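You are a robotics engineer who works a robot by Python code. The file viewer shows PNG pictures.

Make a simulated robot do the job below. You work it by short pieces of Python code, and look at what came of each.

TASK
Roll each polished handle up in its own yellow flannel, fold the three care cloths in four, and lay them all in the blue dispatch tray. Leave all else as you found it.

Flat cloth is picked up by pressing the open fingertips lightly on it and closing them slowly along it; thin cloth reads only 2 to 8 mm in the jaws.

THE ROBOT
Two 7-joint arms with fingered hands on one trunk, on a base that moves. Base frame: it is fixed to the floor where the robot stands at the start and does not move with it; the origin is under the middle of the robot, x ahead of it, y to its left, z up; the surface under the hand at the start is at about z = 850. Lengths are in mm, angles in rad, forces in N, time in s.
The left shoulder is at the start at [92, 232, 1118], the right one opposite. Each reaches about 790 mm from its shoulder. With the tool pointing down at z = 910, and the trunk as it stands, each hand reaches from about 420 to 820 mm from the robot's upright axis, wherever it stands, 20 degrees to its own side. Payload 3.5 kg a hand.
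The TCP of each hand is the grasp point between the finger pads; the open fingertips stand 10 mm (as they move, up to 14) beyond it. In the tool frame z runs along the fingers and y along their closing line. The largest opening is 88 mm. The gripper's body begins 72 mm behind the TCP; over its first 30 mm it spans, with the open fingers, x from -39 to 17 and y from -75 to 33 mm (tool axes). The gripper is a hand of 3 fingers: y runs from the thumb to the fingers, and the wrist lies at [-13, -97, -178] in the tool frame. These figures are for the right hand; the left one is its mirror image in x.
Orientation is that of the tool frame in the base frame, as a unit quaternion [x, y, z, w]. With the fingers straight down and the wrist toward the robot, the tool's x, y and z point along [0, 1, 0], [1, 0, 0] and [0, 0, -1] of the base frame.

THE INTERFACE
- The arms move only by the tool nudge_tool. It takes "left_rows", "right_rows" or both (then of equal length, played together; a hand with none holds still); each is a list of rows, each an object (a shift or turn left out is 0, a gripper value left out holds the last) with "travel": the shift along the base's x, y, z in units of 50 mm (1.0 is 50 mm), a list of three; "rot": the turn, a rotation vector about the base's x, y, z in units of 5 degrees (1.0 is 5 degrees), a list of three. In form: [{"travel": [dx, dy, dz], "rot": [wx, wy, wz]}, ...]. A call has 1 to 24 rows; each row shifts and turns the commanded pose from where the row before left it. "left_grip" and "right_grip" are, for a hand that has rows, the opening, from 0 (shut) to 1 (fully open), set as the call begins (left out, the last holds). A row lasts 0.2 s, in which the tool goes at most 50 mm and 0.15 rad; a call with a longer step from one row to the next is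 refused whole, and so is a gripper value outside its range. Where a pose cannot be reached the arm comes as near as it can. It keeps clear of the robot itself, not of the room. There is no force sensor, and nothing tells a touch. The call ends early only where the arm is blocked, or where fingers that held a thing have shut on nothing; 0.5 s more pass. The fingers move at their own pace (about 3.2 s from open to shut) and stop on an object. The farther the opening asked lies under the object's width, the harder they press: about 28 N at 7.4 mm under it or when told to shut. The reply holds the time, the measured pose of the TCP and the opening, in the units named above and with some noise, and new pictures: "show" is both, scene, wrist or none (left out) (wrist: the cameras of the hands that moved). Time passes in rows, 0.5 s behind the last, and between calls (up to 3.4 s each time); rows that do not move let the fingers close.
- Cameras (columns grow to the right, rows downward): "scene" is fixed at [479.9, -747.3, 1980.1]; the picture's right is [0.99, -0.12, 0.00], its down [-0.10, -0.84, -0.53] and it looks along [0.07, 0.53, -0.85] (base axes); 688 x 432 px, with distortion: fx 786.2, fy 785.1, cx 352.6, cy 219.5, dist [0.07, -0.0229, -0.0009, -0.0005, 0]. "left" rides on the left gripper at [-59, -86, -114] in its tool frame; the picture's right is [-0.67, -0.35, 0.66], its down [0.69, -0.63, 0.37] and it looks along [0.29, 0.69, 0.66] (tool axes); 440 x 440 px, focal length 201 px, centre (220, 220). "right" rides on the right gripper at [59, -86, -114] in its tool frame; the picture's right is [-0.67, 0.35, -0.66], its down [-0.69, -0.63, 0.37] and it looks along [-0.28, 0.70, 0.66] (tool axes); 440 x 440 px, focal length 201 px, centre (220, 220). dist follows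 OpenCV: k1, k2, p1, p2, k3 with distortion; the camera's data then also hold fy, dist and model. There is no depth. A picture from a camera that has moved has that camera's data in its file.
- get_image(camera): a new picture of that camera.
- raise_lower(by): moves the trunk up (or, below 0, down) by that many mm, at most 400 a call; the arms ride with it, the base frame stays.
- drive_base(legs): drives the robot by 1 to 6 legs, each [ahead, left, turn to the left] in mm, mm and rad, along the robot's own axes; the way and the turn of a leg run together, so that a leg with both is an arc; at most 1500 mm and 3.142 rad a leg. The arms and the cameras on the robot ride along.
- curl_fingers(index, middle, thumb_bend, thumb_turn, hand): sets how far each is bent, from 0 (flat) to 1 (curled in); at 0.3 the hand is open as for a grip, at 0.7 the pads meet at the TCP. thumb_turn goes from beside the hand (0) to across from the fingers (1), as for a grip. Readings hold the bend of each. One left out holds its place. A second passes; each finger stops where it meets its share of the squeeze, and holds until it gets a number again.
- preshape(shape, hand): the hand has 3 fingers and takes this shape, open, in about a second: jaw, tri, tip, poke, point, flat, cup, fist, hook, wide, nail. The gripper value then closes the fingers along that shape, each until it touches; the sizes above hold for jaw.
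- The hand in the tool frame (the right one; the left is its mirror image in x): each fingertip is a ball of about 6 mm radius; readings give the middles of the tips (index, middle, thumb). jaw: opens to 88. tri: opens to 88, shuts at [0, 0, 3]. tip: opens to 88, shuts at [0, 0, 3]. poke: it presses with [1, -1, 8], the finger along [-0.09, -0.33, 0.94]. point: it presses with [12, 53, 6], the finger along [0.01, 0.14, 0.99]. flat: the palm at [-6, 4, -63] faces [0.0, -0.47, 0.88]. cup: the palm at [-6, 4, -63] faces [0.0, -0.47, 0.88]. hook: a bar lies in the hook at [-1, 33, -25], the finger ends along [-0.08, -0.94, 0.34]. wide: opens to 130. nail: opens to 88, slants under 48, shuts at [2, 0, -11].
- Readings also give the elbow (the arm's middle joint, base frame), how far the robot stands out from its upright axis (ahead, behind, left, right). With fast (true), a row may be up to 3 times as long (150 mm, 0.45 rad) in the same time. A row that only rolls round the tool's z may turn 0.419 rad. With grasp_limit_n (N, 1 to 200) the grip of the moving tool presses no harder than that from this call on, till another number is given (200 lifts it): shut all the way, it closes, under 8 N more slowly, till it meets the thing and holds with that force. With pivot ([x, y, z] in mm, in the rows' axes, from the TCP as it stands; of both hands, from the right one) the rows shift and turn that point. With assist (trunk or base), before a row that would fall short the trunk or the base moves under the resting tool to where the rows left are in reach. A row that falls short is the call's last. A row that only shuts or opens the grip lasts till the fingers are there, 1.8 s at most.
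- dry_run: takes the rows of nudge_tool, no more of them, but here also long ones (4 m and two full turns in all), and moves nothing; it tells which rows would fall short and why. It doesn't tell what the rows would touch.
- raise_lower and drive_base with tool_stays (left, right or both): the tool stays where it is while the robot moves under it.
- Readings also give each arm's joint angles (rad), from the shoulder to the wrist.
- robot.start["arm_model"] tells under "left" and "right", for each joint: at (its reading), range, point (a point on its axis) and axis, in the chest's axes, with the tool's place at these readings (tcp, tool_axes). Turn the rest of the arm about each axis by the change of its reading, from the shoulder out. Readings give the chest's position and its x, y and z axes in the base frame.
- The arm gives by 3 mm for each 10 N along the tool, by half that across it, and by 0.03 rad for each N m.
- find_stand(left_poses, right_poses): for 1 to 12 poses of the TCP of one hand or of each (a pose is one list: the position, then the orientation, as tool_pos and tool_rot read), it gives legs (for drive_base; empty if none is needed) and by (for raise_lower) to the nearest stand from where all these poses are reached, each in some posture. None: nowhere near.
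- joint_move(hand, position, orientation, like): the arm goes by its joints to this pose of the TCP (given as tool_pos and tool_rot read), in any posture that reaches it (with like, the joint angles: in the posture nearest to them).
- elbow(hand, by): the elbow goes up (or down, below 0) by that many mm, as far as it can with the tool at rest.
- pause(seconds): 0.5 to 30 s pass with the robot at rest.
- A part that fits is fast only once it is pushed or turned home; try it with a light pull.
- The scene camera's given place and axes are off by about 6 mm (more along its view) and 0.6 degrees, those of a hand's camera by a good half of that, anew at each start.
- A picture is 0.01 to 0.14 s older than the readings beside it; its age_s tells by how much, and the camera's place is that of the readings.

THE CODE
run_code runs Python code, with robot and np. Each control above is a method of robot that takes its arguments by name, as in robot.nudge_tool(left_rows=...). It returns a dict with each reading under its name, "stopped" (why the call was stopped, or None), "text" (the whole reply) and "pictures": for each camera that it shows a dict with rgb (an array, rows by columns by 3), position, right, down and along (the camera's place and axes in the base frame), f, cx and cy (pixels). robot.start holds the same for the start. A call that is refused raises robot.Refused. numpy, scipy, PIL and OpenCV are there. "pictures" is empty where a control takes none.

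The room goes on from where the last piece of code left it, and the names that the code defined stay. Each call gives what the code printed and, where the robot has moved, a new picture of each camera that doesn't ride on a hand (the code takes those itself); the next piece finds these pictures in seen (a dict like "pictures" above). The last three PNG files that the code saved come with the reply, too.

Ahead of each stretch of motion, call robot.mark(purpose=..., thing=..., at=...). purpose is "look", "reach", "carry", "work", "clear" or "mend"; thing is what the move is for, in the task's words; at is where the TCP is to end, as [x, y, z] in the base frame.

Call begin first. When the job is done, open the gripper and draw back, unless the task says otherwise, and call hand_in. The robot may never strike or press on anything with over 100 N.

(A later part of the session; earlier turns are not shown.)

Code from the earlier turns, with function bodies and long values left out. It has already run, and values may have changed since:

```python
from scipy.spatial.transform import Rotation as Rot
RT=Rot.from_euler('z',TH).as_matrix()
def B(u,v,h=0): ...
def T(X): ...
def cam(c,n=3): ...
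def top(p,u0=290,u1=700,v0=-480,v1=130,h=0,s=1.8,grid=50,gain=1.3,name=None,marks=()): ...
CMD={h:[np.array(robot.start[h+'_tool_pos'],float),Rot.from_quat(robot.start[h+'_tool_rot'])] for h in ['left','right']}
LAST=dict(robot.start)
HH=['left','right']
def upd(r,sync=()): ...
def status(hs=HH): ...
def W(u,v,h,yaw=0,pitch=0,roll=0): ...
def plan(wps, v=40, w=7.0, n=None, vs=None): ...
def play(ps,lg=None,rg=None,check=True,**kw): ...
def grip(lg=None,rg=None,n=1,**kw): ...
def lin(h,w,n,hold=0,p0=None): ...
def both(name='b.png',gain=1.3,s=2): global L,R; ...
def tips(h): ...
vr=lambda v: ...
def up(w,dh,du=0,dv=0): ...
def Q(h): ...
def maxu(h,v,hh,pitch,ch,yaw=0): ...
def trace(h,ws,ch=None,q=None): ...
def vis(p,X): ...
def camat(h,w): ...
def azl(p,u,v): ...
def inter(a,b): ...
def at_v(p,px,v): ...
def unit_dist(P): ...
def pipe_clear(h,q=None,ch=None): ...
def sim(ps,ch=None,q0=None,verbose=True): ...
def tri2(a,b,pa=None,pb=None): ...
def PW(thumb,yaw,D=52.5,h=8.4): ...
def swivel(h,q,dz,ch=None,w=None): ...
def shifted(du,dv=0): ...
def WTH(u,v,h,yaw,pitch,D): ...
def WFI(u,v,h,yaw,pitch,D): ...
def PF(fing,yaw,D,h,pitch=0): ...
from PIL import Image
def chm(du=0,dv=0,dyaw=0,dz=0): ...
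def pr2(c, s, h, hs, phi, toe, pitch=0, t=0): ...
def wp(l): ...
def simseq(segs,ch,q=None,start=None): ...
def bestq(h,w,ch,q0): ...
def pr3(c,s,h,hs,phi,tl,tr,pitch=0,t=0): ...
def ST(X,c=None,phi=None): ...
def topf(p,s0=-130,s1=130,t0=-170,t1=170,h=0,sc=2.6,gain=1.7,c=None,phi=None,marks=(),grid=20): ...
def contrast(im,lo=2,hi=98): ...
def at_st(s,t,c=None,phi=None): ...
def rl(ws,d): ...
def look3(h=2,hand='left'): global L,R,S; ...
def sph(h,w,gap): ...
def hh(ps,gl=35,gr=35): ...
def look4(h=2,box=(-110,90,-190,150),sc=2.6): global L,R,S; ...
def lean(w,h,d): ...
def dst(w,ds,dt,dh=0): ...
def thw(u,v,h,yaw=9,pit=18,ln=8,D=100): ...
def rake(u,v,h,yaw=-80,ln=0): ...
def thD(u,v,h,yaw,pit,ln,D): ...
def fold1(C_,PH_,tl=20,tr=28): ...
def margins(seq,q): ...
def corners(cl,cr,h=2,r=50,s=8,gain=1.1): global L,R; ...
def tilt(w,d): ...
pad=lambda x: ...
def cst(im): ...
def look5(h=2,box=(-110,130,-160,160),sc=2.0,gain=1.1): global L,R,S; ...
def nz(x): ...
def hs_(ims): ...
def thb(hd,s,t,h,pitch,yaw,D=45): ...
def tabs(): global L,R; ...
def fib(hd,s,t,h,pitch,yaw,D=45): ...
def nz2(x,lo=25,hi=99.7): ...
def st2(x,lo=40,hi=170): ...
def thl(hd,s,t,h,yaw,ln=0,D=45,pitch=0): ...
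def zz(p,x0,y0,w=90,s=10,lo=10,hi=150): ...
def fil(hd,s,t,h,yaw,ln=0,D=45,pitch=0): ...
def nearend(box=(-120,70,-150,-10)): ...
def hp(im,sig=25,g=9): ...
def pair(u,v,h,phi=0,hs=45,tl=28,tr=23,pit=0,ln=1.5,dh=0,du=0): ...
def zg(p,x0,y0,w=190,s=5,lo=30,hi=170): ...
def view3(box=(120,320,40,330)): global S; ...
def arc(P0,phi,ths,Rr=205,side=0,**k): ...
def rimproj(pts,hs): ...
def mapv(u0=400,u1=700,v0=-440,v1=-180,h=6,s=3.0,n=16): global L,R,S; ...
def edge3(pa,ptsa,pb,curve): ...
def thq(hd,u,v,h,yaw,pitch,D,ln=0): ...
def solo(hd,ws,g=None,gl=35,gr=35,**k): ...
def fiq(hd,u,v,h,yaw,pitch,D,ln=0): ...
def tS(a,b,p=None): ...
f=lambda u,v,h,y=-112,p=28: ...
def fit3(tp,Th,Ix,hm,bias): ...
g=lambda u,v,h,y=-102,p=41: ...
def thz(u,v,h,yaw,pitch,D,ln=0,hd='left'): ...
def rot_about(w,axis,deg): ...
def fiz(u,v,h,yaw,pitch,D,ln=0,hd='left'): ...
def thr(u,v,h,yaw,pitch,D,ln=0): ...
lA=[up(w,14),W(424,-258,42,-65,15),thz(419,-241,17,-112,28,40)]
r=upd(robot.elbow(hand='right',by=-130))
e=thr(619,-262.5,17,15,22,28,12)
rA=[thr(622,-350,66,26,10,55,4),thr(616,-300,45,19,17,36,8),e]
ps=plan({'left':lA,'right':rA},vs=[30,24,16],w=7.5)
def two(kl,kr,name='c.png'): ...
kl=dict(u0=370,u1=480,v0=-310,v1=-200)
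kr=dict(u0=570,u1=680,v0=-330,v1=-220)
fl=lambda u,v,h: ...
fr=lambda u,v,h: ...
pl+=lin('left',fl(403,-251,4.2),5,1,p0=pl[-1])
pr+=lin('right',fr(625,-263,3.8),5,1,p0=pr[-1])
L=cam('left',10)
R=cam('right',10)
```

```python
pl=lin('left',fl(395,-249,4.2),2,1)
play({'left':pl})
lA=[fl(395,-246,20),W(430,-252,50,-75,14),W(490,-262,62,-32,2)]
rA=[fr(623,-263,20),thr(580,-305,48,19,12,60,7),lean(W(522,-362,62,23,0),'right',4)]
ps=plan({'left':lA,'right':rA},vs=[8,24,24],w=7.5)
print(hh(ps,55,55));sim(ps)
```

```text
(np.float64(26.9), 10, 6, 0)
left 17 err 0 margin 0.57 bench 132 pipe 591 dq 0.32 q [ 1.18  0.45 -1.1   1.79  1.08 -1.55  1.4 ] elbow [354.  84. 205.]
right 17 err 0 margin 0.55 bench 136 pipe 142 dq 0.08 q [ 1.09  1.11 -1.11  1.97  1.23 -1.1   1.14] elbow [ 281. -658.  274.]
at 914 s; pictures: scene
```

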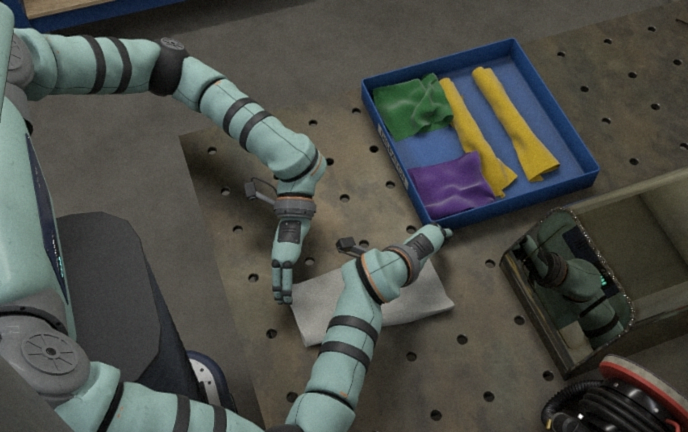

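```python
robot.mark(purpose='reach',thing='white care cloth',at=B(510,-310,8).round().tolist())
play({h:ps[h][:7] for h in ps});play({h:ps[h][7:] for h in ps},lg=55,rg=55)
status()
mapv(370,660,-420,-200,h=4,s=2.9,n=10)
```

```text
left uvh [ 490.4 -262.9   62.3] err [ 0.4 -0.9  0.3] rot err [0.3 0.  0.1] gap 53.6 bend [0.45, 0.45, 0.46, 1.0] 
     tips [[516.5, -284.1, 60.1], [523.4, -273.0, 60.6], [461.4, -245.1, 57.6]] q [1.211, 0.463, -1.127, 1.808, 1.089, -1.548, 1.433]
right uvh [ 519.8 -362.6   64.8] err [-2.2 -0.6  2.8] rot err [ 0.6  0.  -0.1] gap 53.8 bend [0.45, 0.45, 0.47, 1.0] 
     tips [[549.3, -344.2, 62.9], [554.1, -357.8, 61.3], [488.5, -375.4, 62.5]] q [1.103, 1.136, -1.121, 2.0, 1.232, -1.094, 1.173]
at 919 s; pictures: scene, c.png, a.png, b.png
```

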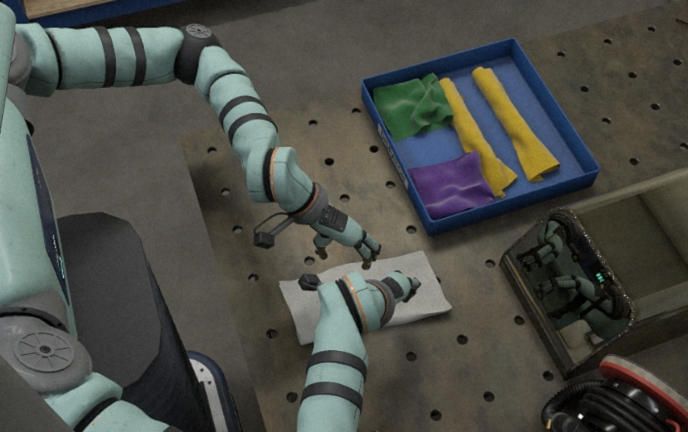

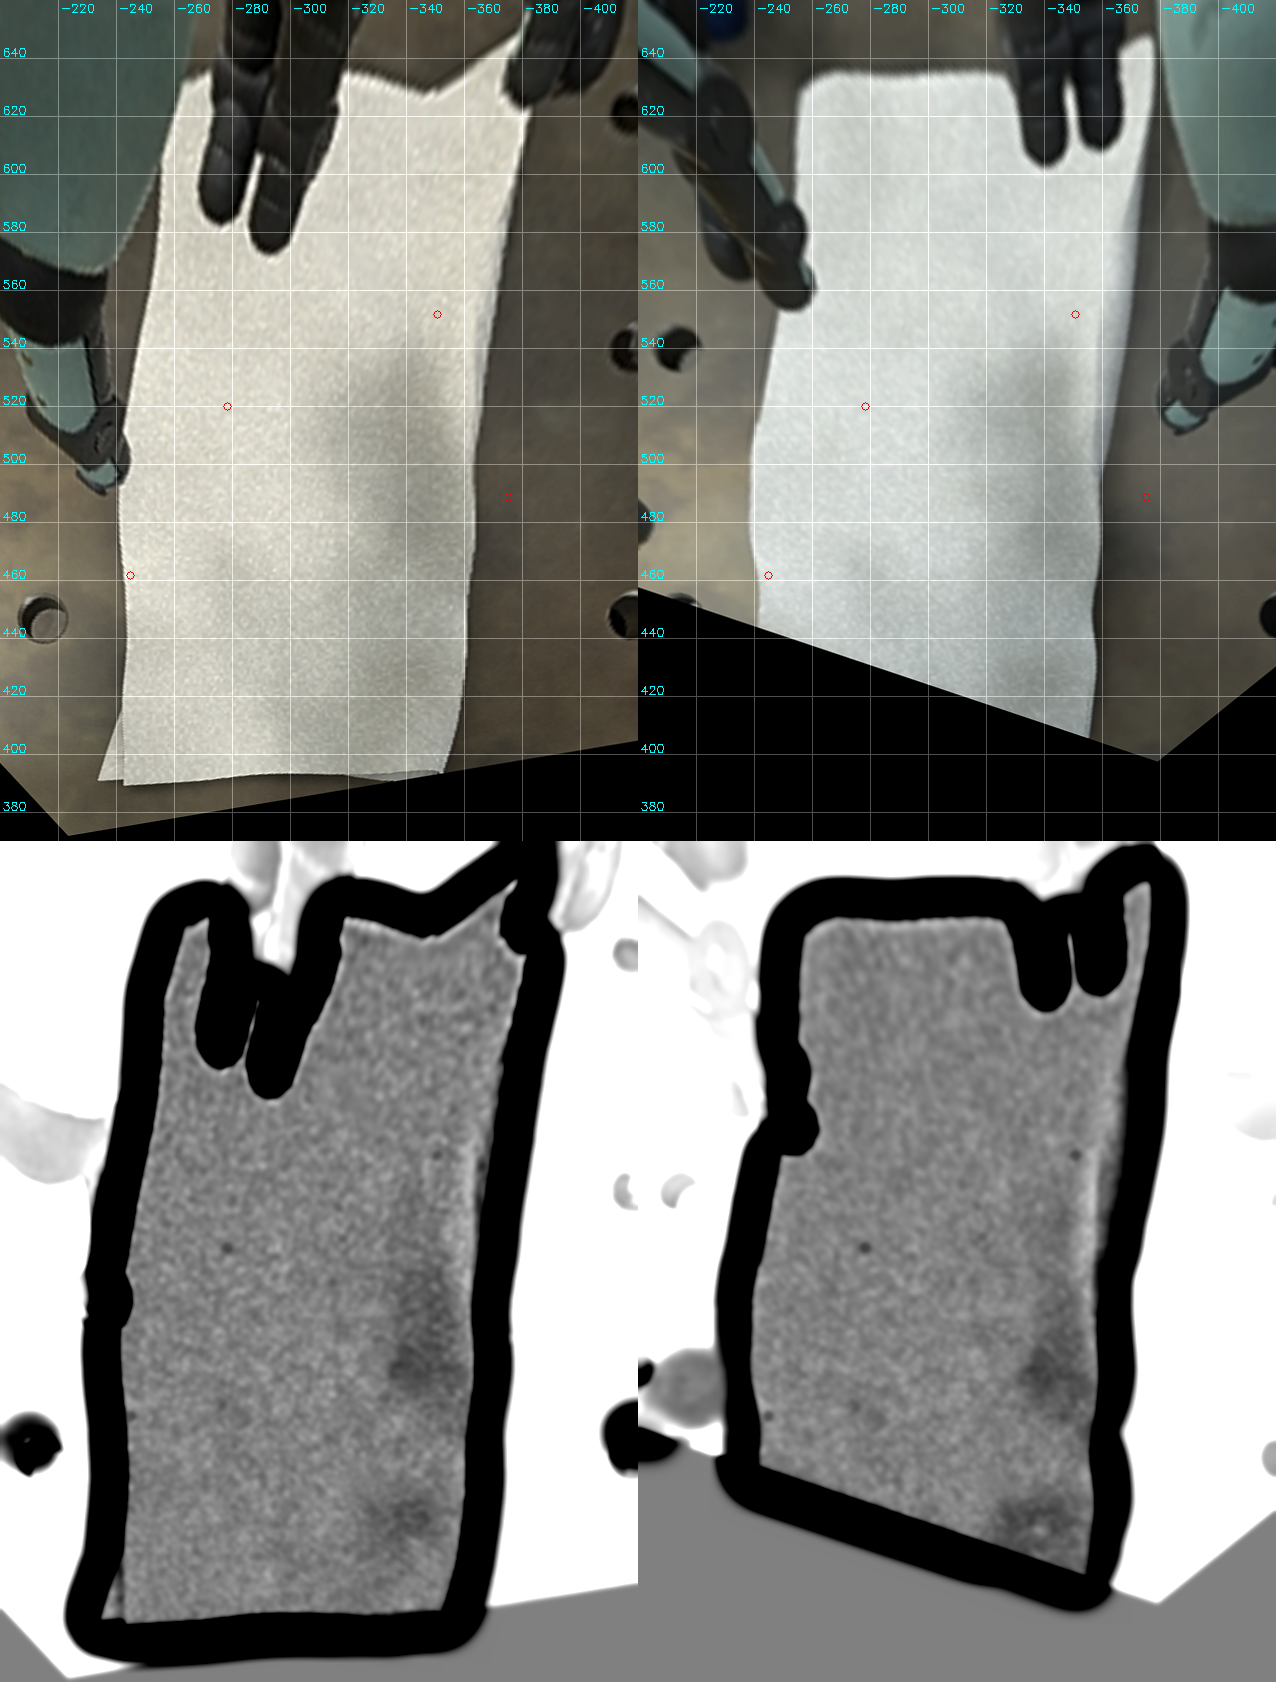

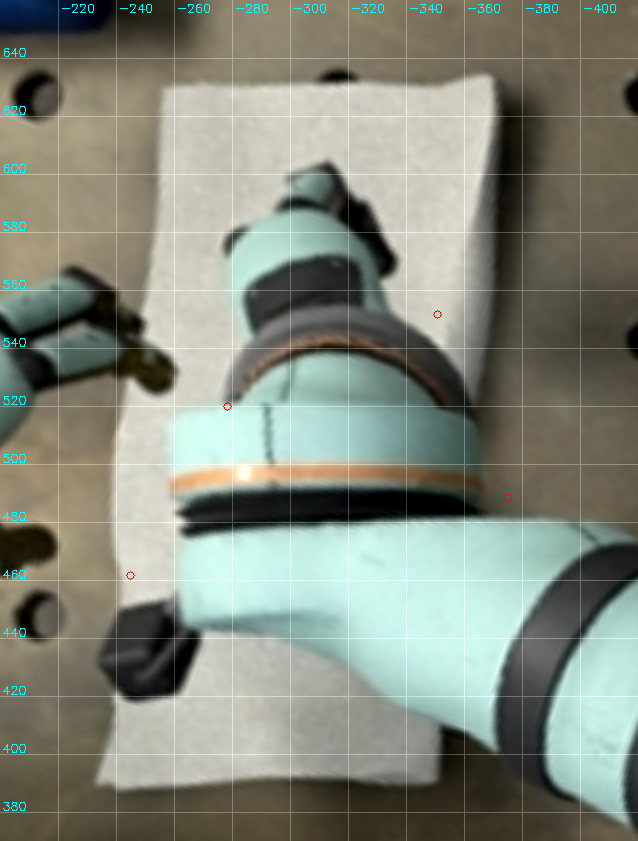

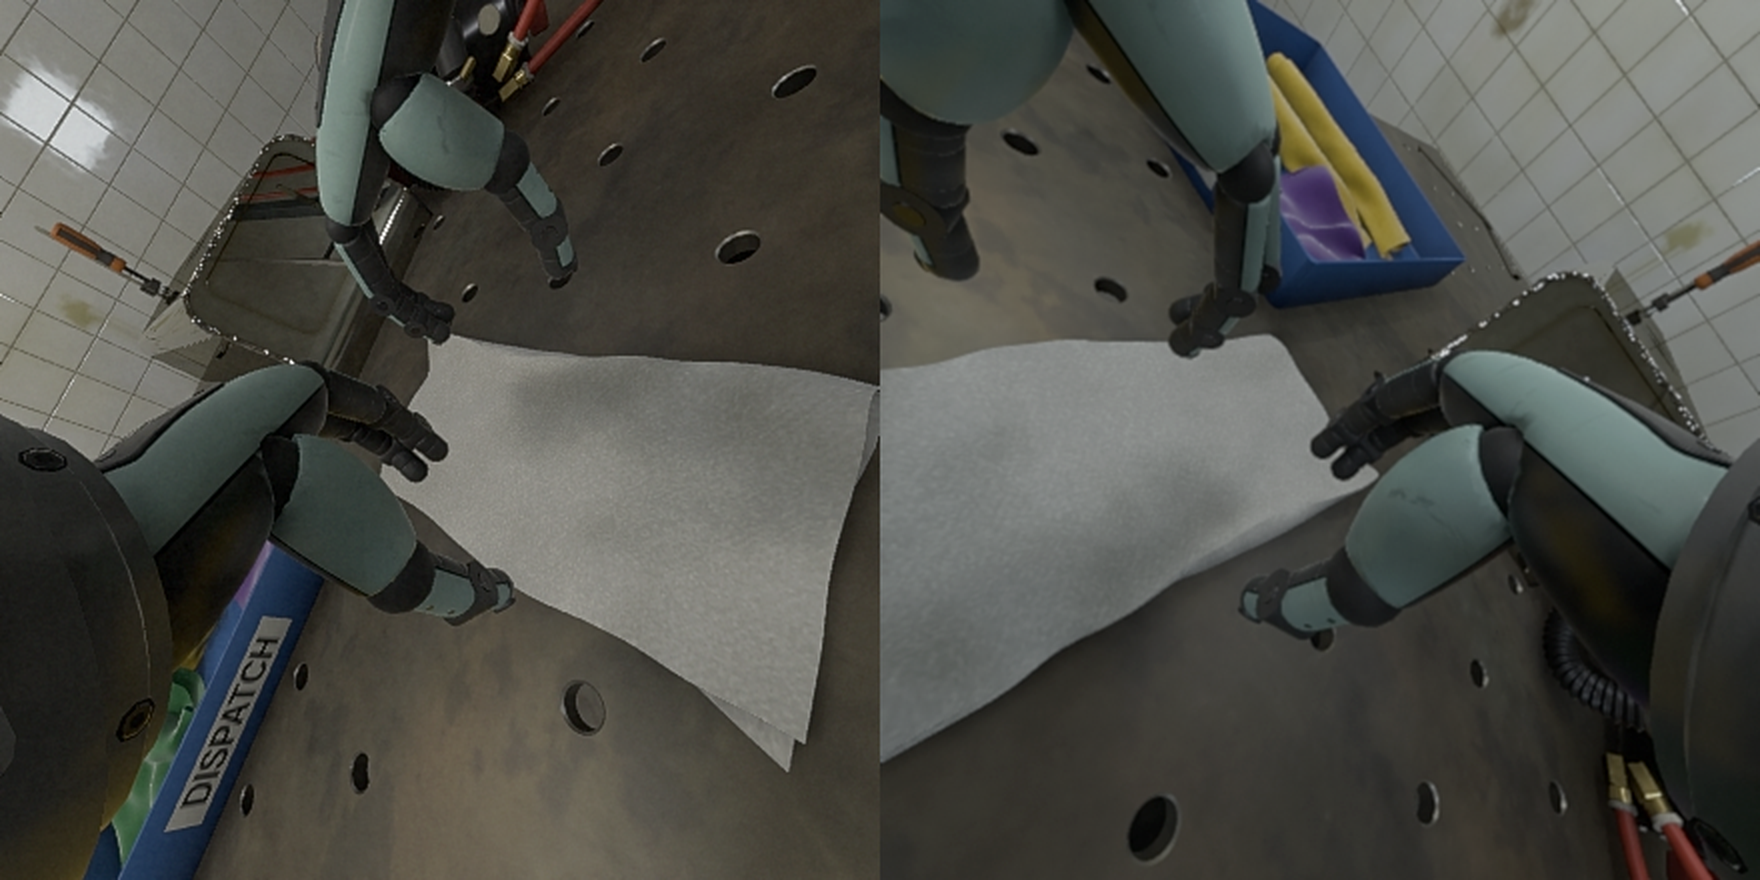

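```python
def mp(u,v,h,phi=-4,hs=37,sp=4,ln=18,pit=0,dh=0):
    f=np.array([np.cos(np.radians(phi)),np.sin(np.radians(phi))]);n=np.array([-f[1],f[0]]);m=np.array([u,v],float)
    Rp=Rot.from_rotvec(RT@np.array([n[0],n[1],0])*np.radians(-pit))
    a=lean(W(*(m+hs*n),h+dh/2,phi-sp,0),'left',ln);b=lean(W(*(m-hs*n),h-dh/2,phi+sp,0),'right',ln)
    return (a[0],Rp*a[1]),up((b[0],Rp*b[1]),-2.4,2.2,0.4)
for hs,sp,ln in [(37,0,20),(37,4,18),(37,4,20),(37,6,16),(38,3,22)]:
    a,b=mp(508.5,-305,9,hs=hs,sp=sp,ln=ln)
    print(hs,sp,ln,hh({'left':[a],'right':[b]},52,52),[T(a[0]+a[1].apply(t)).round(1).tolist() for t in LAST['left_fingertips']])
a,b=mp(508.5,-305,9,hs=37,sp=4,ln=20)
ps=plan(wp([mp(506,-305,40,hs=43,sp=10,ln=16),mp(508.5,-305,9,ln=20),mp(508.5,-305,105,ln=20),mp(590,-110,105,phi=0,ln=20)]),v=25)
print(hh(ps,52,52));out=sim(ps)
```

```text
37 0 20 (np.float64(-3.5), 0, 0, 0) [[543.8, -275.6, 7.4], [544.7, -263.1, 3.4], [476.9, -267.1, 5.7]]
37 4 18 (np.float64(0.3), 0, 0, 0) [[543.2, -277.8, 7.2], [545.0, -265.3, 3.6], [477.0, -264.6, 5.6]]
37 4 20 (np.float64(9.7), 0, 0, 0) [[543.2, -277.8, 7.4], [545.0, -265.5, 3.4], [477.0, -264.7, 5.7]]
37 6 16 (np.float64(-2.4), 0, 0, 0) [[542.9, -278.8, 7.0], [545.1, -266.3, 3.9], [477.2, -263.3, 5.6]]
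38 3 22 (np.float64(17.8), 0, 0, 0) [[543.5, -276.3, 7.6], [545.0, -264.1, 3.1], [477.0, -264.4, 5.7]]
(np.float64(9.7), 13, 0, 0)
left 19 err 0 margin 0.68 bench 152 pipe 595 dq 0.12 q [ 0.98  0.86 -0.74  1.74  1.29 -1.32  1.36] elbow [303. 211. 218.]
right 19 err 0 margin 0.39 bench 174 pipe 134 dq 0.13 q [ 1.32  0.47 -1.08  1.48  1.15 -1.32  1.71] elbow [ 371. -482.  248.]
at 919 s; pictures: none, as the robot has not moved
```

```python
status()
```

```text
left uvh [ 490.4 -262.9   62.3] err [ 0.4 -0.9  0.3] rot err [0.3 0.  0.1] gap 53.6 bend [0.45, 0.45, 0.46, 1.0] 
     tips [[516.5, -284.1, 60.1], [523.4, -273.0, 60.6], [461.4, -245.1, 57.6]] q [1.211, 0.463, -1.127, 1.808, 1.089, -1.548, 1.433]
right uvh [ 519.8 -362.6   64.8] err [-2.2 -0.6  2.8] rot err [ 0.6  0.  -0.1] gap 53.8 bend [0.45, 0.45, 0.47, 1.0] 
     tips [[549.3, -344.2, 62.9], [554.1, -357.8, 61.3], [488.5, -375.4, 62.5]] q [1.103, 1.136, -1.121, 2.0, 1.232, -1.094, 1.173]
at 919 s; pictures: none, as the robot has not moved
```

```python
mapv(u0=360,u1=800,v0=-420,v1=110,h=4,s=1.8,n=8)
```

```text
at 919 s; pictures: c.png, a.png, b.png
```

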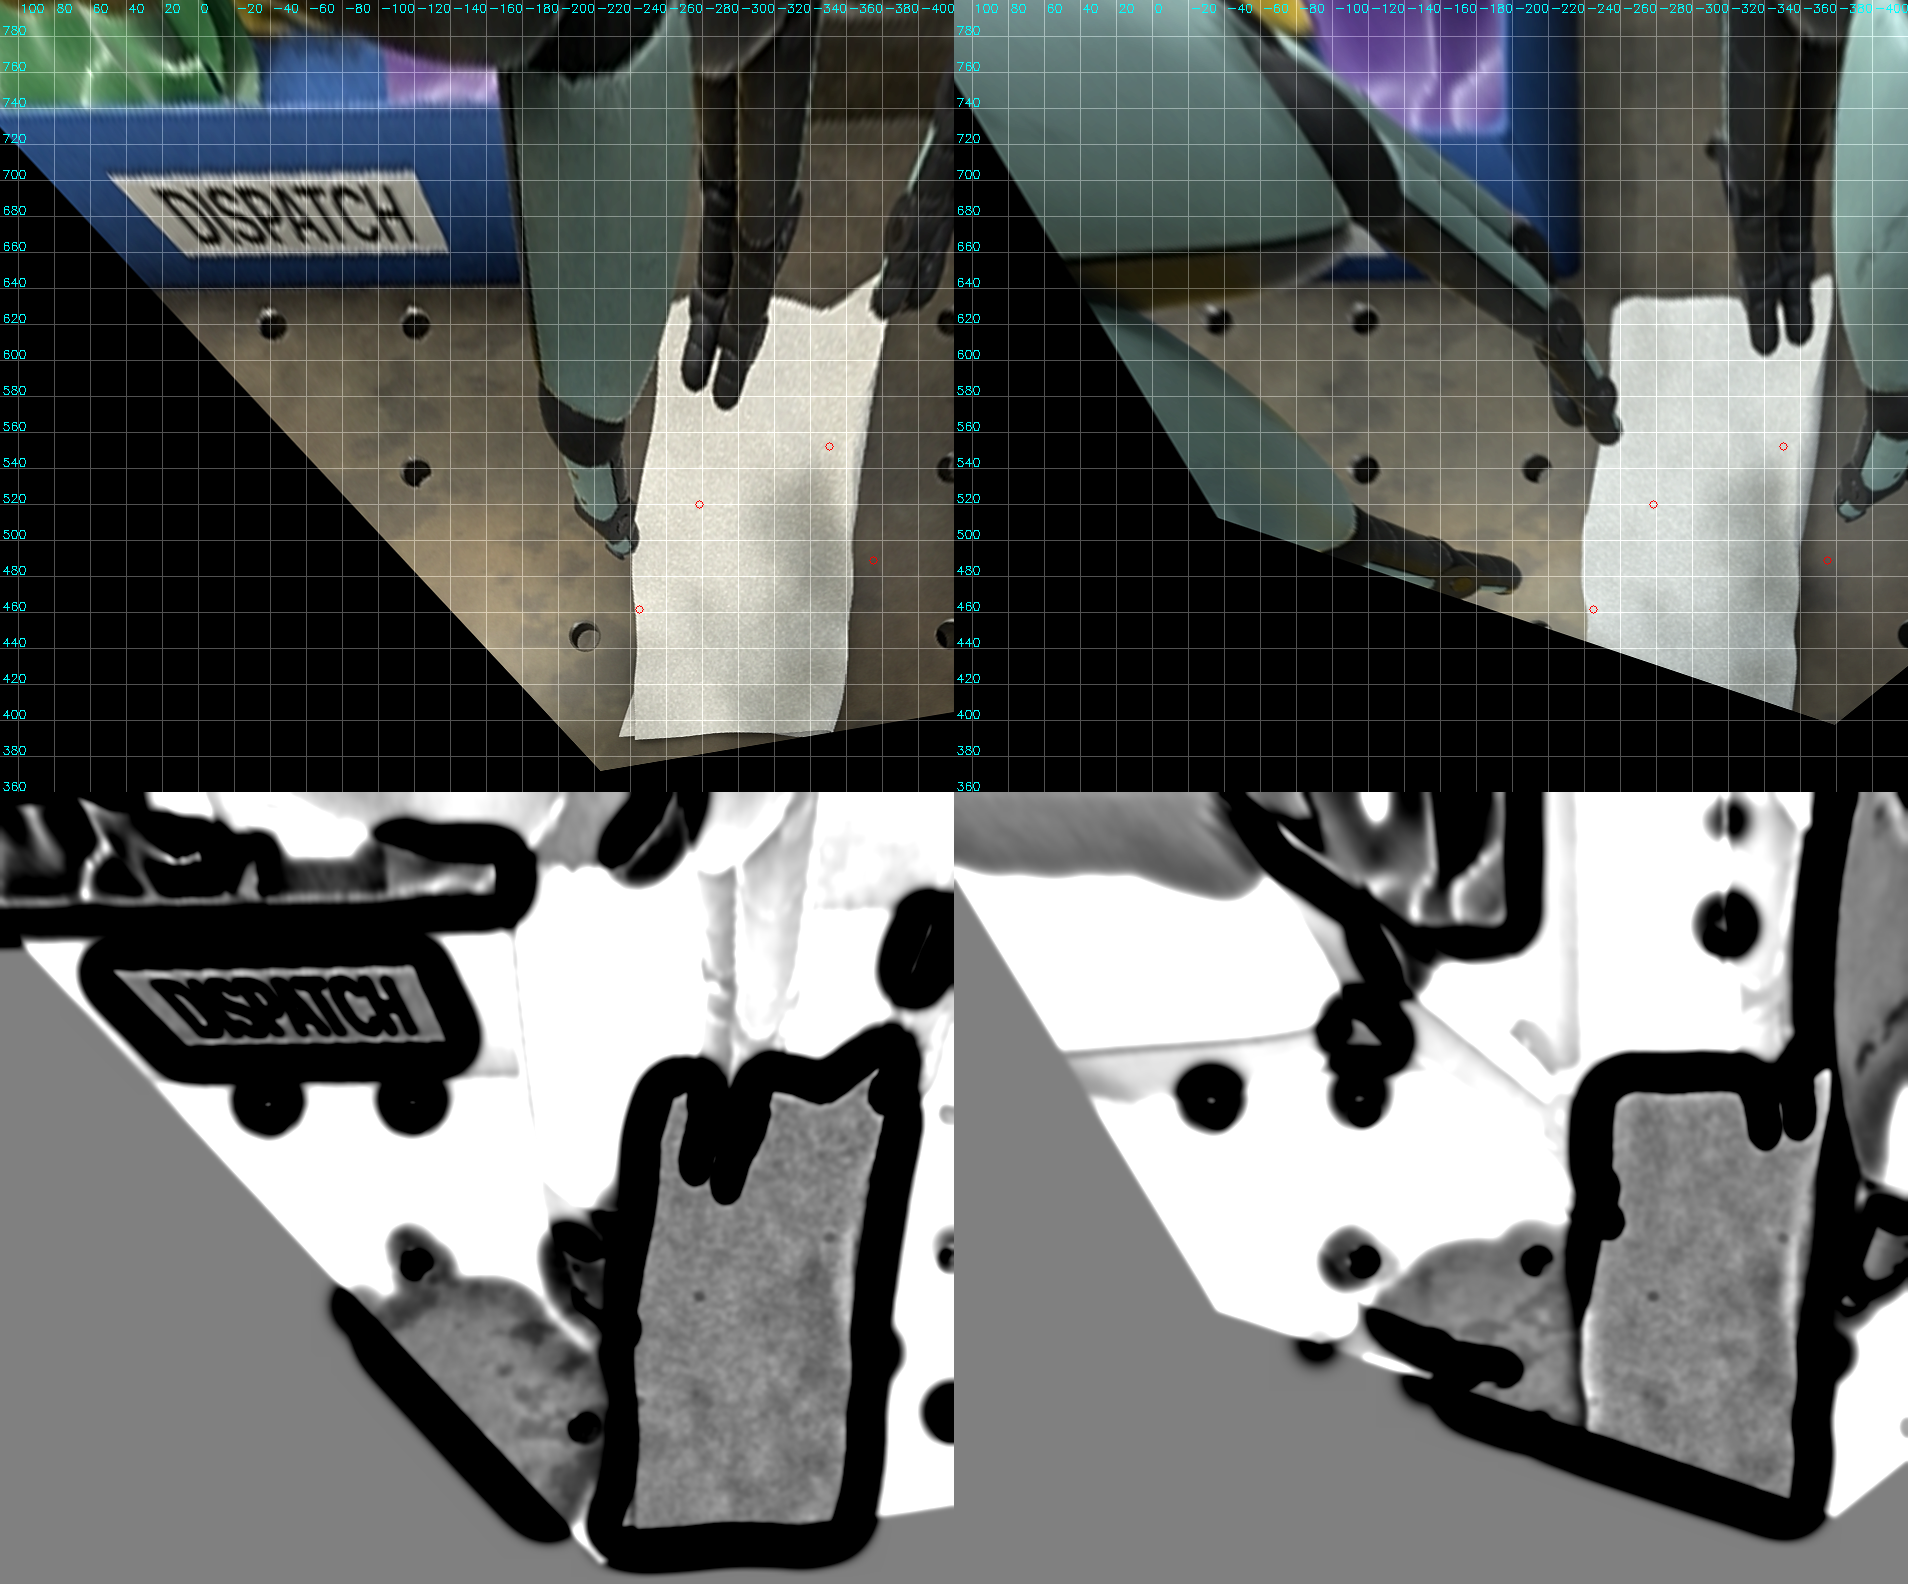

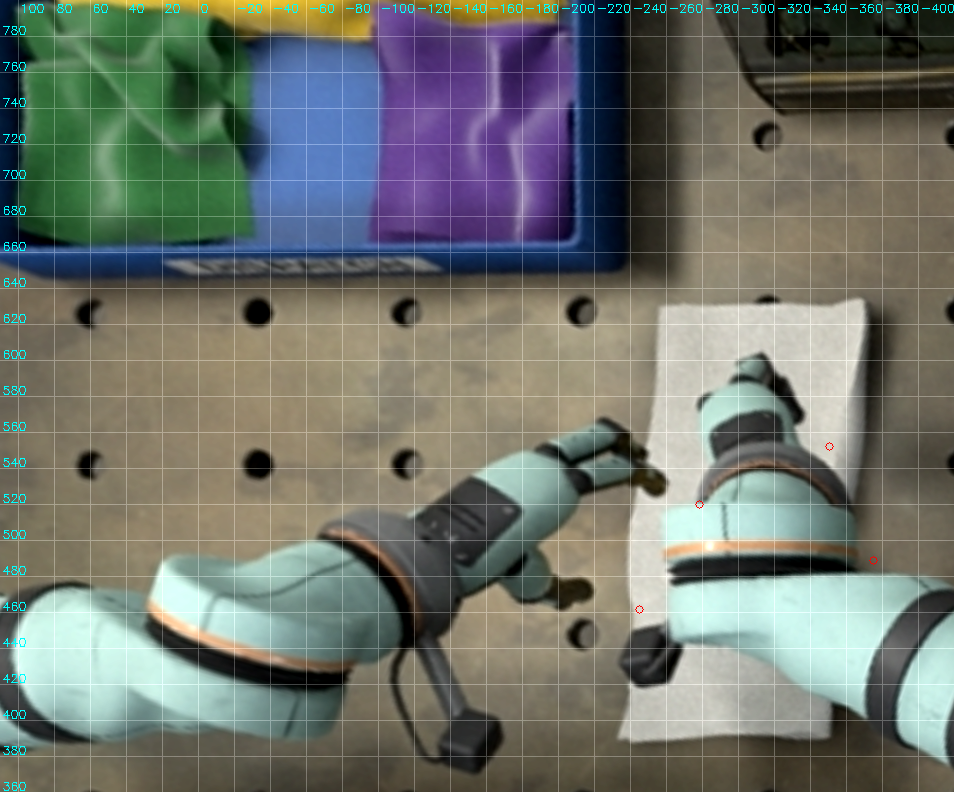

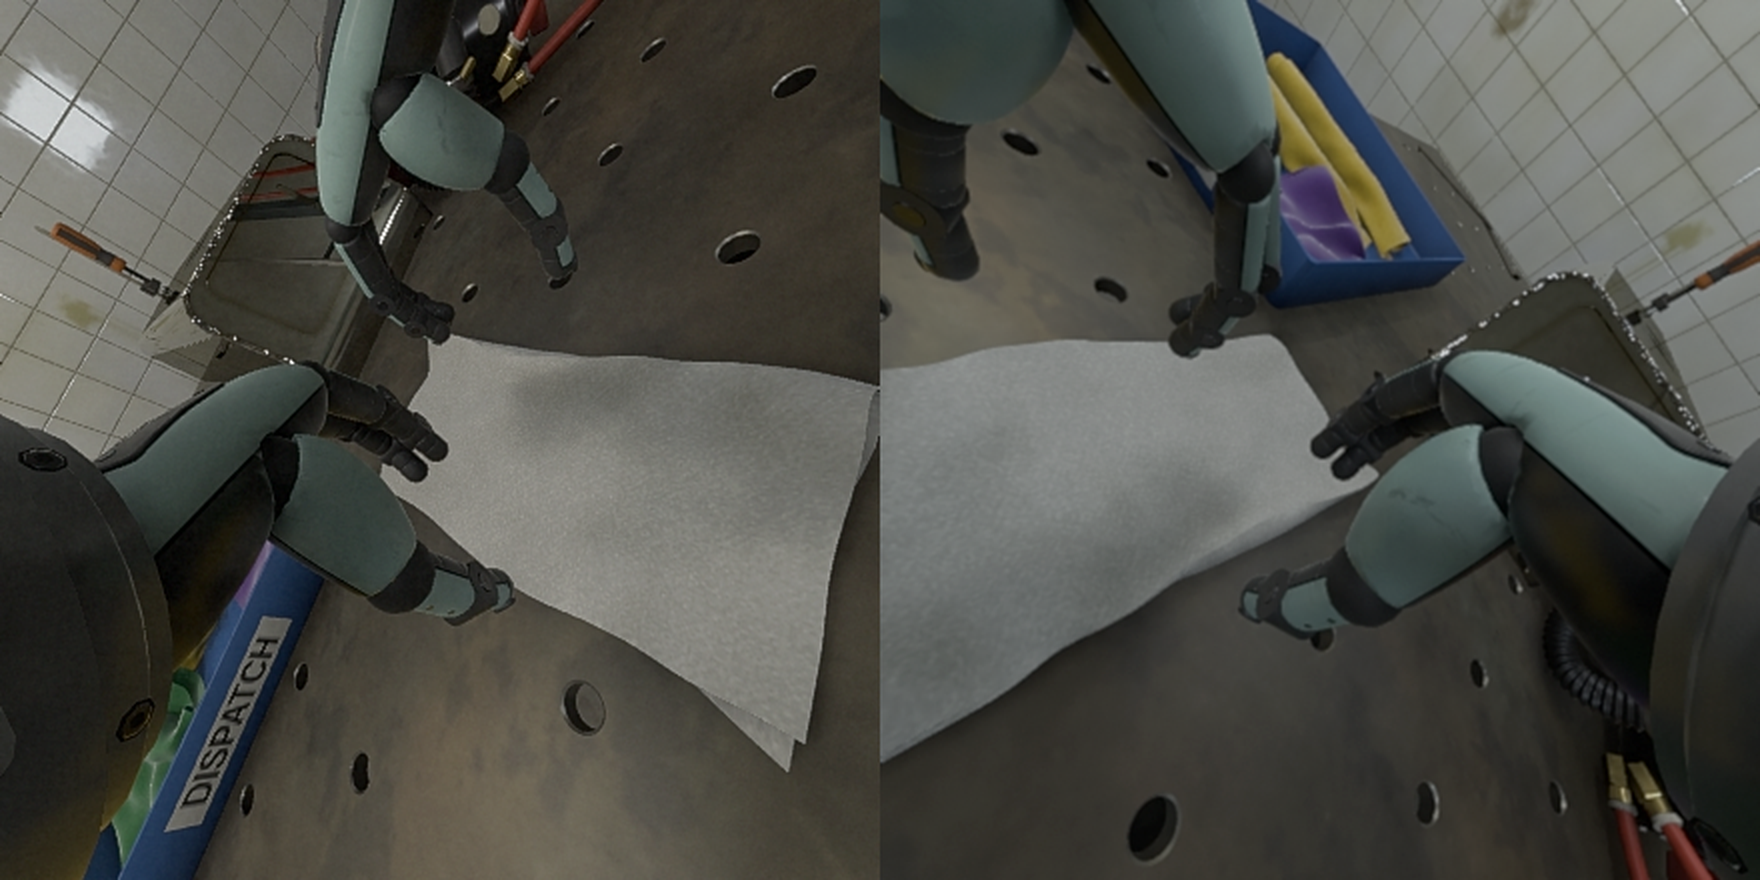

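```python
def tipsat(hd,w):
    b=np.array([-2.2,-0.5,2.4]) if hd=='right' else np.zeros(3)
    return [(T(w[0]+w[1].apply(t))+b).round(1).tolist() for t in LAST[hd+'_fingertips']]
print(LAST['left_fingertips'],LAST['right_fingertips'])
for ln,pit,h in [(20,0,9),(20,1.5,8.5),(20,2,8.5),(21,2,8.3)]:
    a,b=mp(509,-305,h,hs=37.5,sp=3.5,ln=ln,pit=pit)
    print(ln,pit,h,tipsat('left',a),tipsat('right',b),hh({'left':[a],'right':[b]},54,54))
ws=[mp(507,-305,42,hs=43,sp=10,ln=16,pit=1),mp(509,-305,20,hs=37.5,sp=3.5,ln=21,pit=2)]
ps=plan(wp(ws),vs=[25,14],w=6);print(hh(ps,54,54));sim(ps)
```

```text
[[-4.3, 33.2, 3.3], [8.8, 33.2, 2.8], [-0.2, -34.2, 3.6]] [[5.3, 34.3, 2.5], [-9.2, 33.5, 2.9], [0.2, -33.8, 2.2]]
20 0 9 [[543.9, -277.0, 7.4], [545.5, -264.7, 3.4], [477.5, -264.5, 5.7]] [[540.7, -337.0, 8.5], [539.8, -350.5, 3.1], [472.6, -341.3, 7.0]] (np.float64(9.0), 0, 0, 0)
20 1.5 8.5 [[543.9, -277.1, 7.7], [545.6, -264.7, 3.7], [477.6, -264.5, 4.3]] [[540.7, -337.0, 8.9], [540.0, -350.5, 3.5], [472.7, -341.3, 5.6]] (np.float64(9.0), 0, 0, 0)
20 2 8.5 [[543.9, -277.1, 8.0], [545.7, -264.7, 4.0], [477.7, -264.5, 4.0]] [[540.7, -337.0, 9.1], [540.0, -350.5, 3.8], [472.7, -341.3, 5.3]] (np.float64(9.0), 0, 0, 0)
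21 2 8.3 [[543.9, -277.1, 7.9], [545.7, -264.8, 3.7], [477.7, -264.6, 3.8]] [[540.7, -337.0, 9.0], [540.0, -350.4, 3.5], [472.7, -341.2, 5.1]] (np.float64(13.7), 0, 0, 0)
(np.float64(13.7), 6, 0, 0)
left 7 err 0 margin 0.73 bench 150 pipe 594 dq 0.08 q [ 0.99  0.41 -1.04  1.71  0.82 -1.38  1.76] elbow [324.  90. 153.]
right 7 err 0 margin 0.47 bench 176 pipe 137 dq 0.11 q [ 0.84  1.03 -1.03  2.03  0.85 -1.09  1.75] elbow [ 256. -659.  214.]
at 919 s; pictures: none, as the robot has not moved
```

```python
ws=[mp(507,-305,42,hs=43,sp=10,ln=16,pit=1),mp(509.5,-305,19,hs=37.5,sp=3.5,ln=21,pit=2),mp(509.5,-305,8.3,hs=37.5,sp=3.5,ln=21,pit=2)]
ps=plan(wp(ws),vs=[25,14,5],w=6);print(hh(ps,54,54))
robot.mark(purpose='reach',thing='white care cloth',at=list(ws[-1][0][0]))
play(ps);status()
mapv(u0=360,u1=680,v0=-420,v1=-180,h=4,s=2.6,n=8)
```

```text
(np.float64(13.7), 6, 0, 0)
left uvh [ 512.1 -267.4   11.5] err [-0.   0.2  3.2] rot err [-0.1 -0.1  0.1] gap 54.4 bend [0.45, 0.45, 0.46, 0.99] 
     tips [[544.4, -276.8, 11.2], [546.8, -265.5, 7.1], [478.5, -264.1, 8.5]] q [0.979, 0.414, -1.045, 1.709, 0.796, -1.358, 1.761]
right uvh [ 506.7 -342.7   11.5] err [-2.4 -0.7  5.6] rot err [ 0.7 -0.5 -0. ] gap 54.1 bend [0.45, 0.45, 0.47, 1.0] 
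     tips [[541.0, -337.1, 12.6], [540.9, -349.5, 7.5], [473.0, -341.4, 8.1]] q [0.838, 1.042, -1.045, 2.033, 0.808, -1.061, 1.775]
at 921 s; pictures: scene, c.png, a.png, b.png
```

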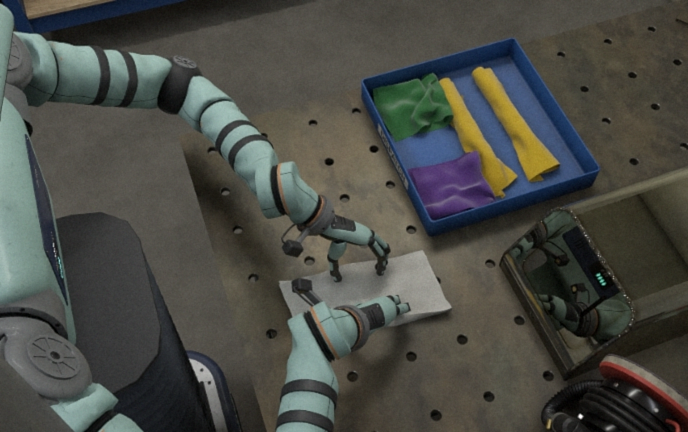

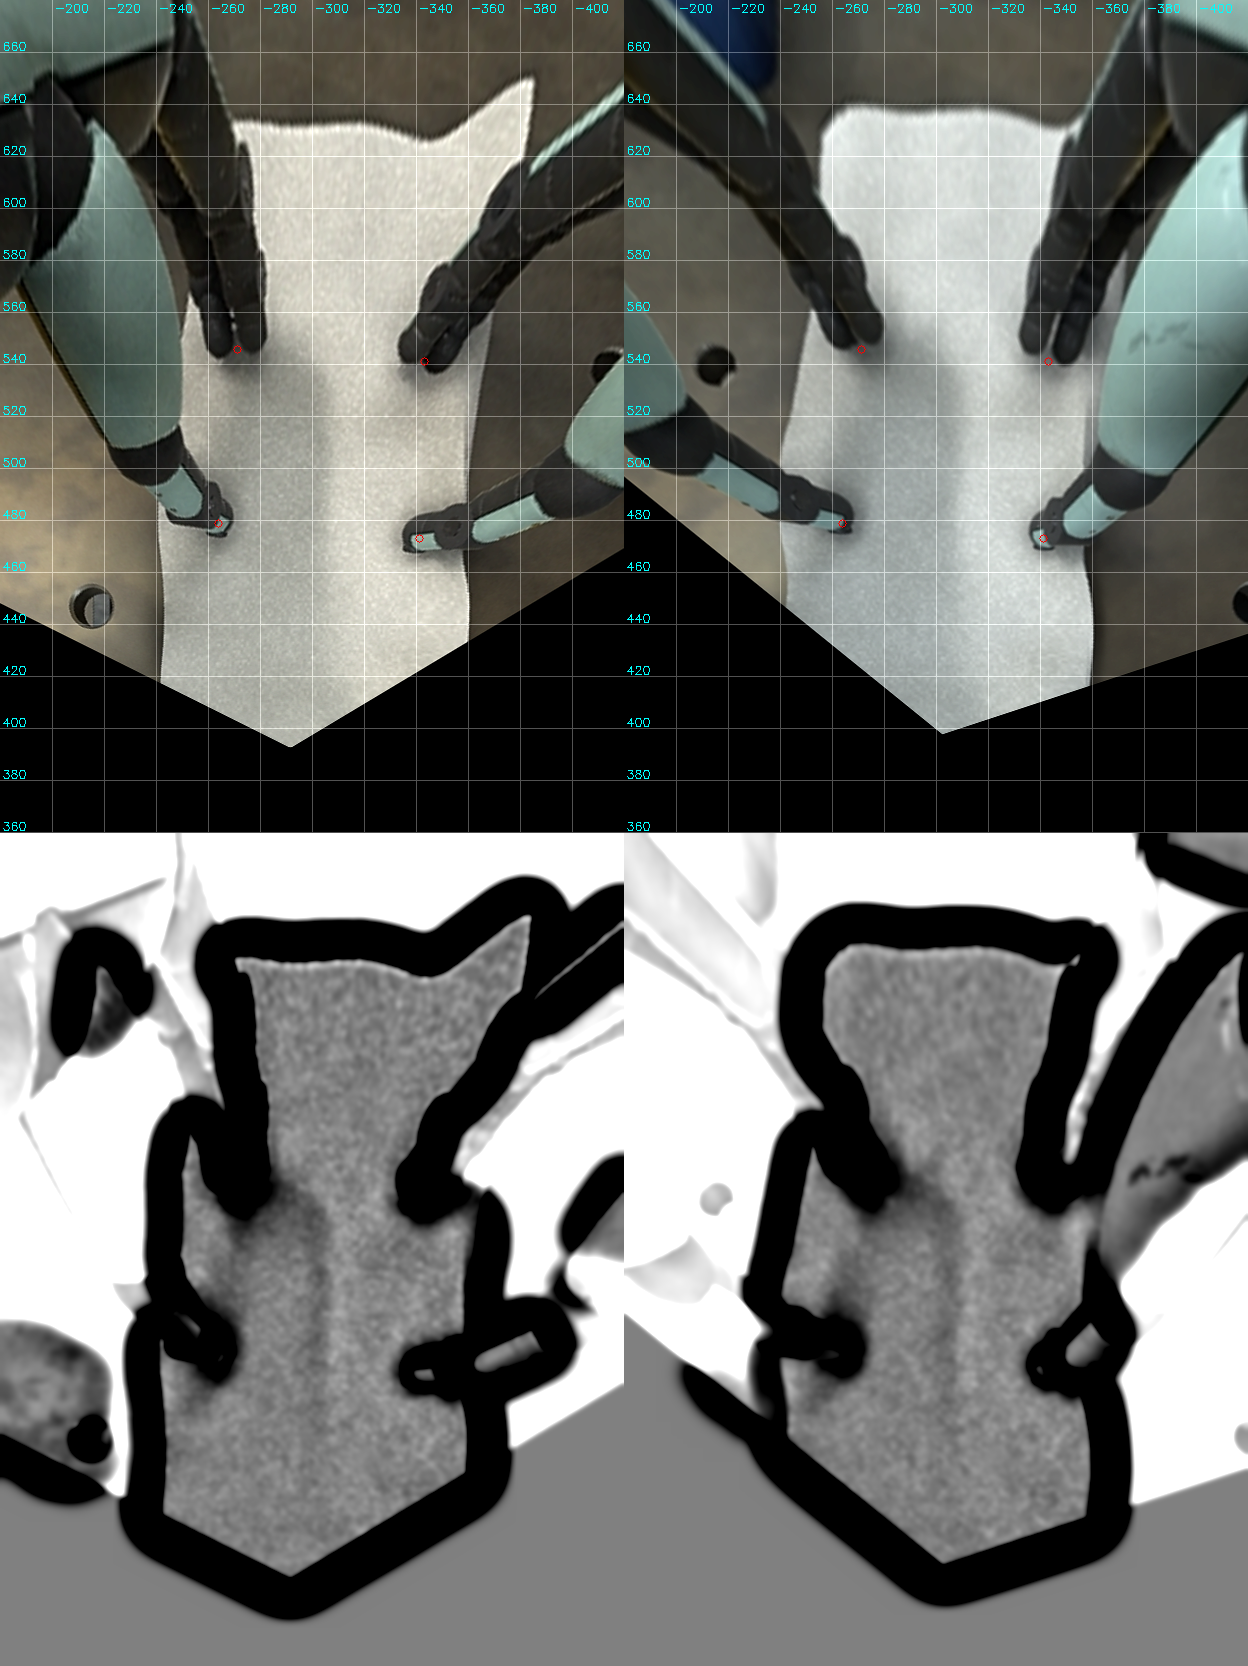

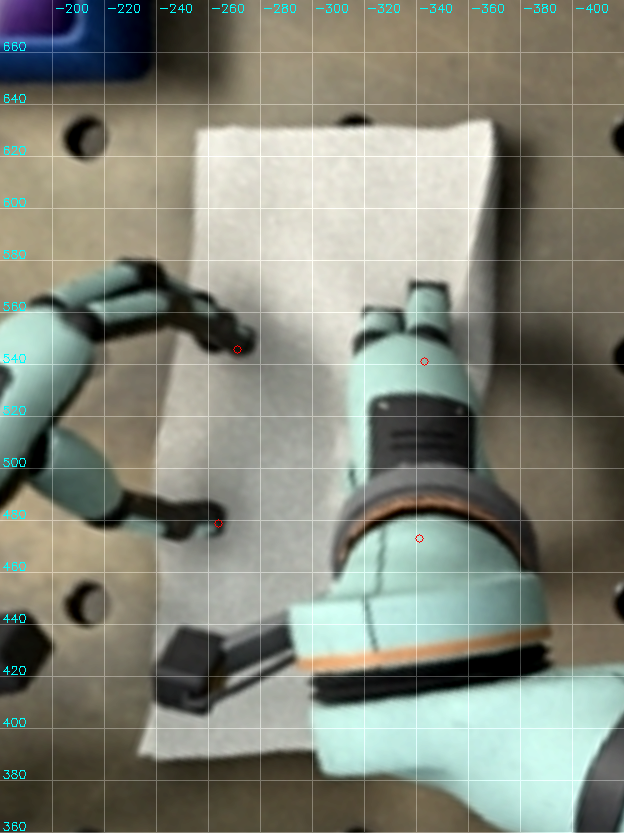

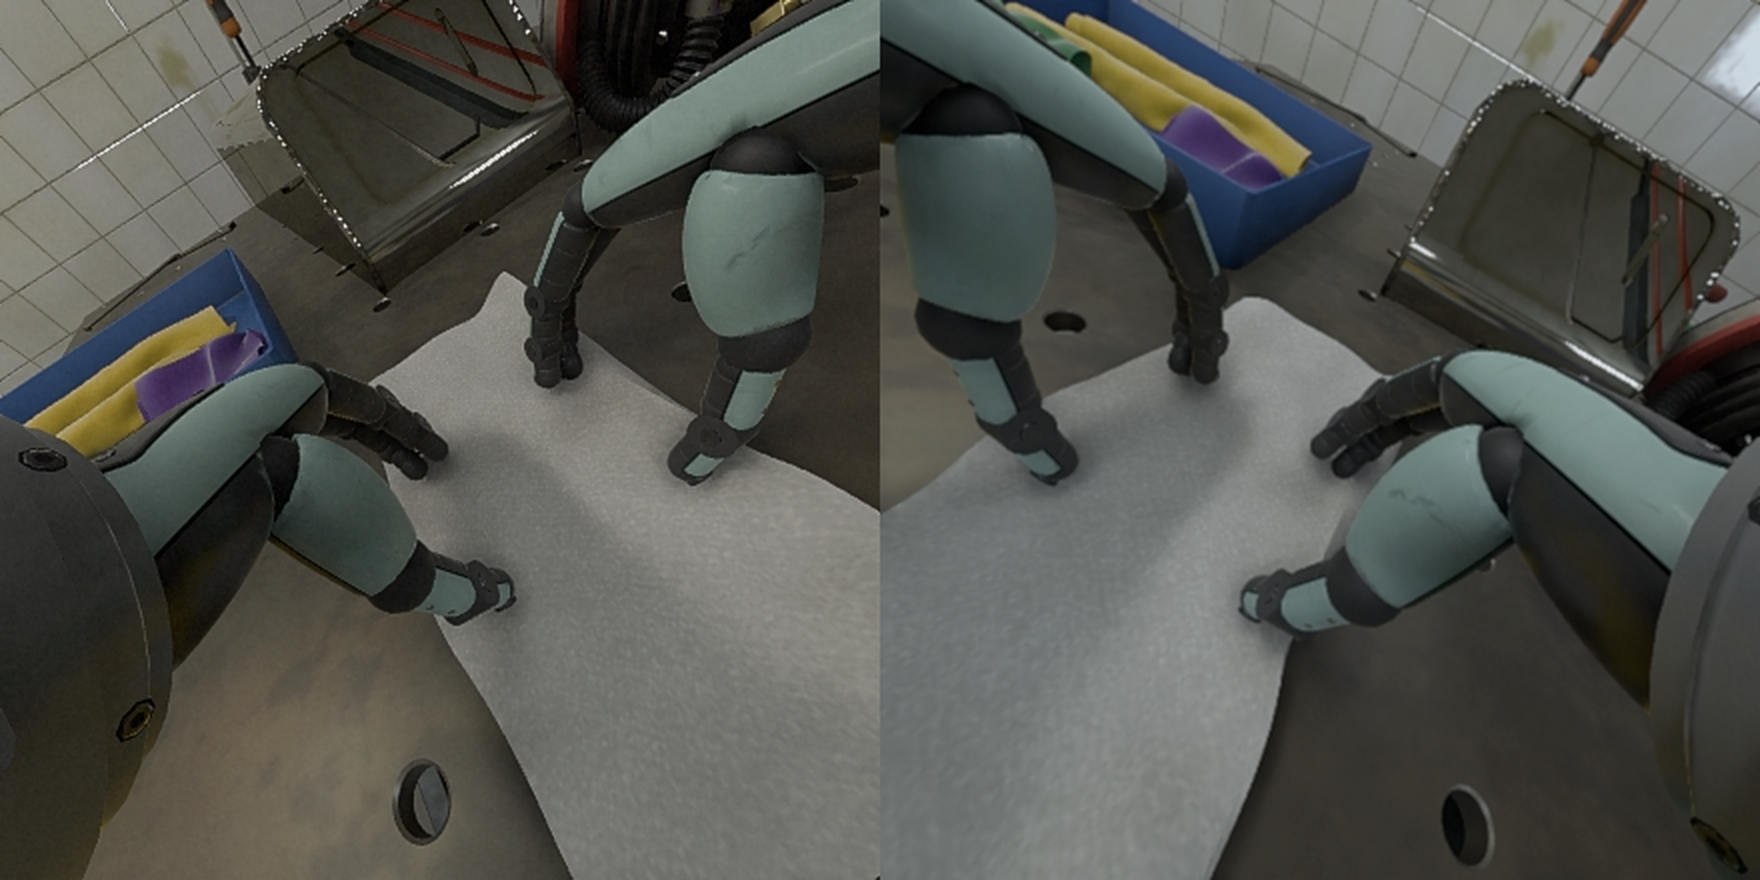

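```python
robot.mark(purpose='work',thing='white care cloth',at=list(CMD['left'][0]))
try:
    grip(0,0,n=10)
except RuntimeError as e: print(e)
status()
mapv(u0=380,u1=660,v0=-420,v1=-180,h=4,s=2.6,n=8)
```

```text
left uvh [ 511.8 -267.6   11.7] err [-0.3 -0.1  3.4] rot err [-0.2  0.1 -0. ] gap 0.0 bend [0.7, 0.7, 0.7, 1.0] 
     tips [[514.3, -275.2, 9.9], [519.7, -262.1, 7.9], [502.1, -268.2, 9.2]] q [0.983, 0.412, -1.044, 1.705, 0.801, -1.358, 1.759]
right uvh [ 506.3 -341.8   12.7] err [-2.8  0.3  6.8] rot err [ 1.  -0.2  0.1] gap 0.0 bend [0.7, 0.7, 0.69, 1.0] 
     tips [[508.0, -336.5, 11.9], [512.6, -348.4, 8.4], [497.9, -339.9, 10.6]] q [0.841, 1.044, -1.045, 2.032, 0.82, -1.059, 1.772]
at 926 s; pictures: scene, c.png, a.png, b.png
```

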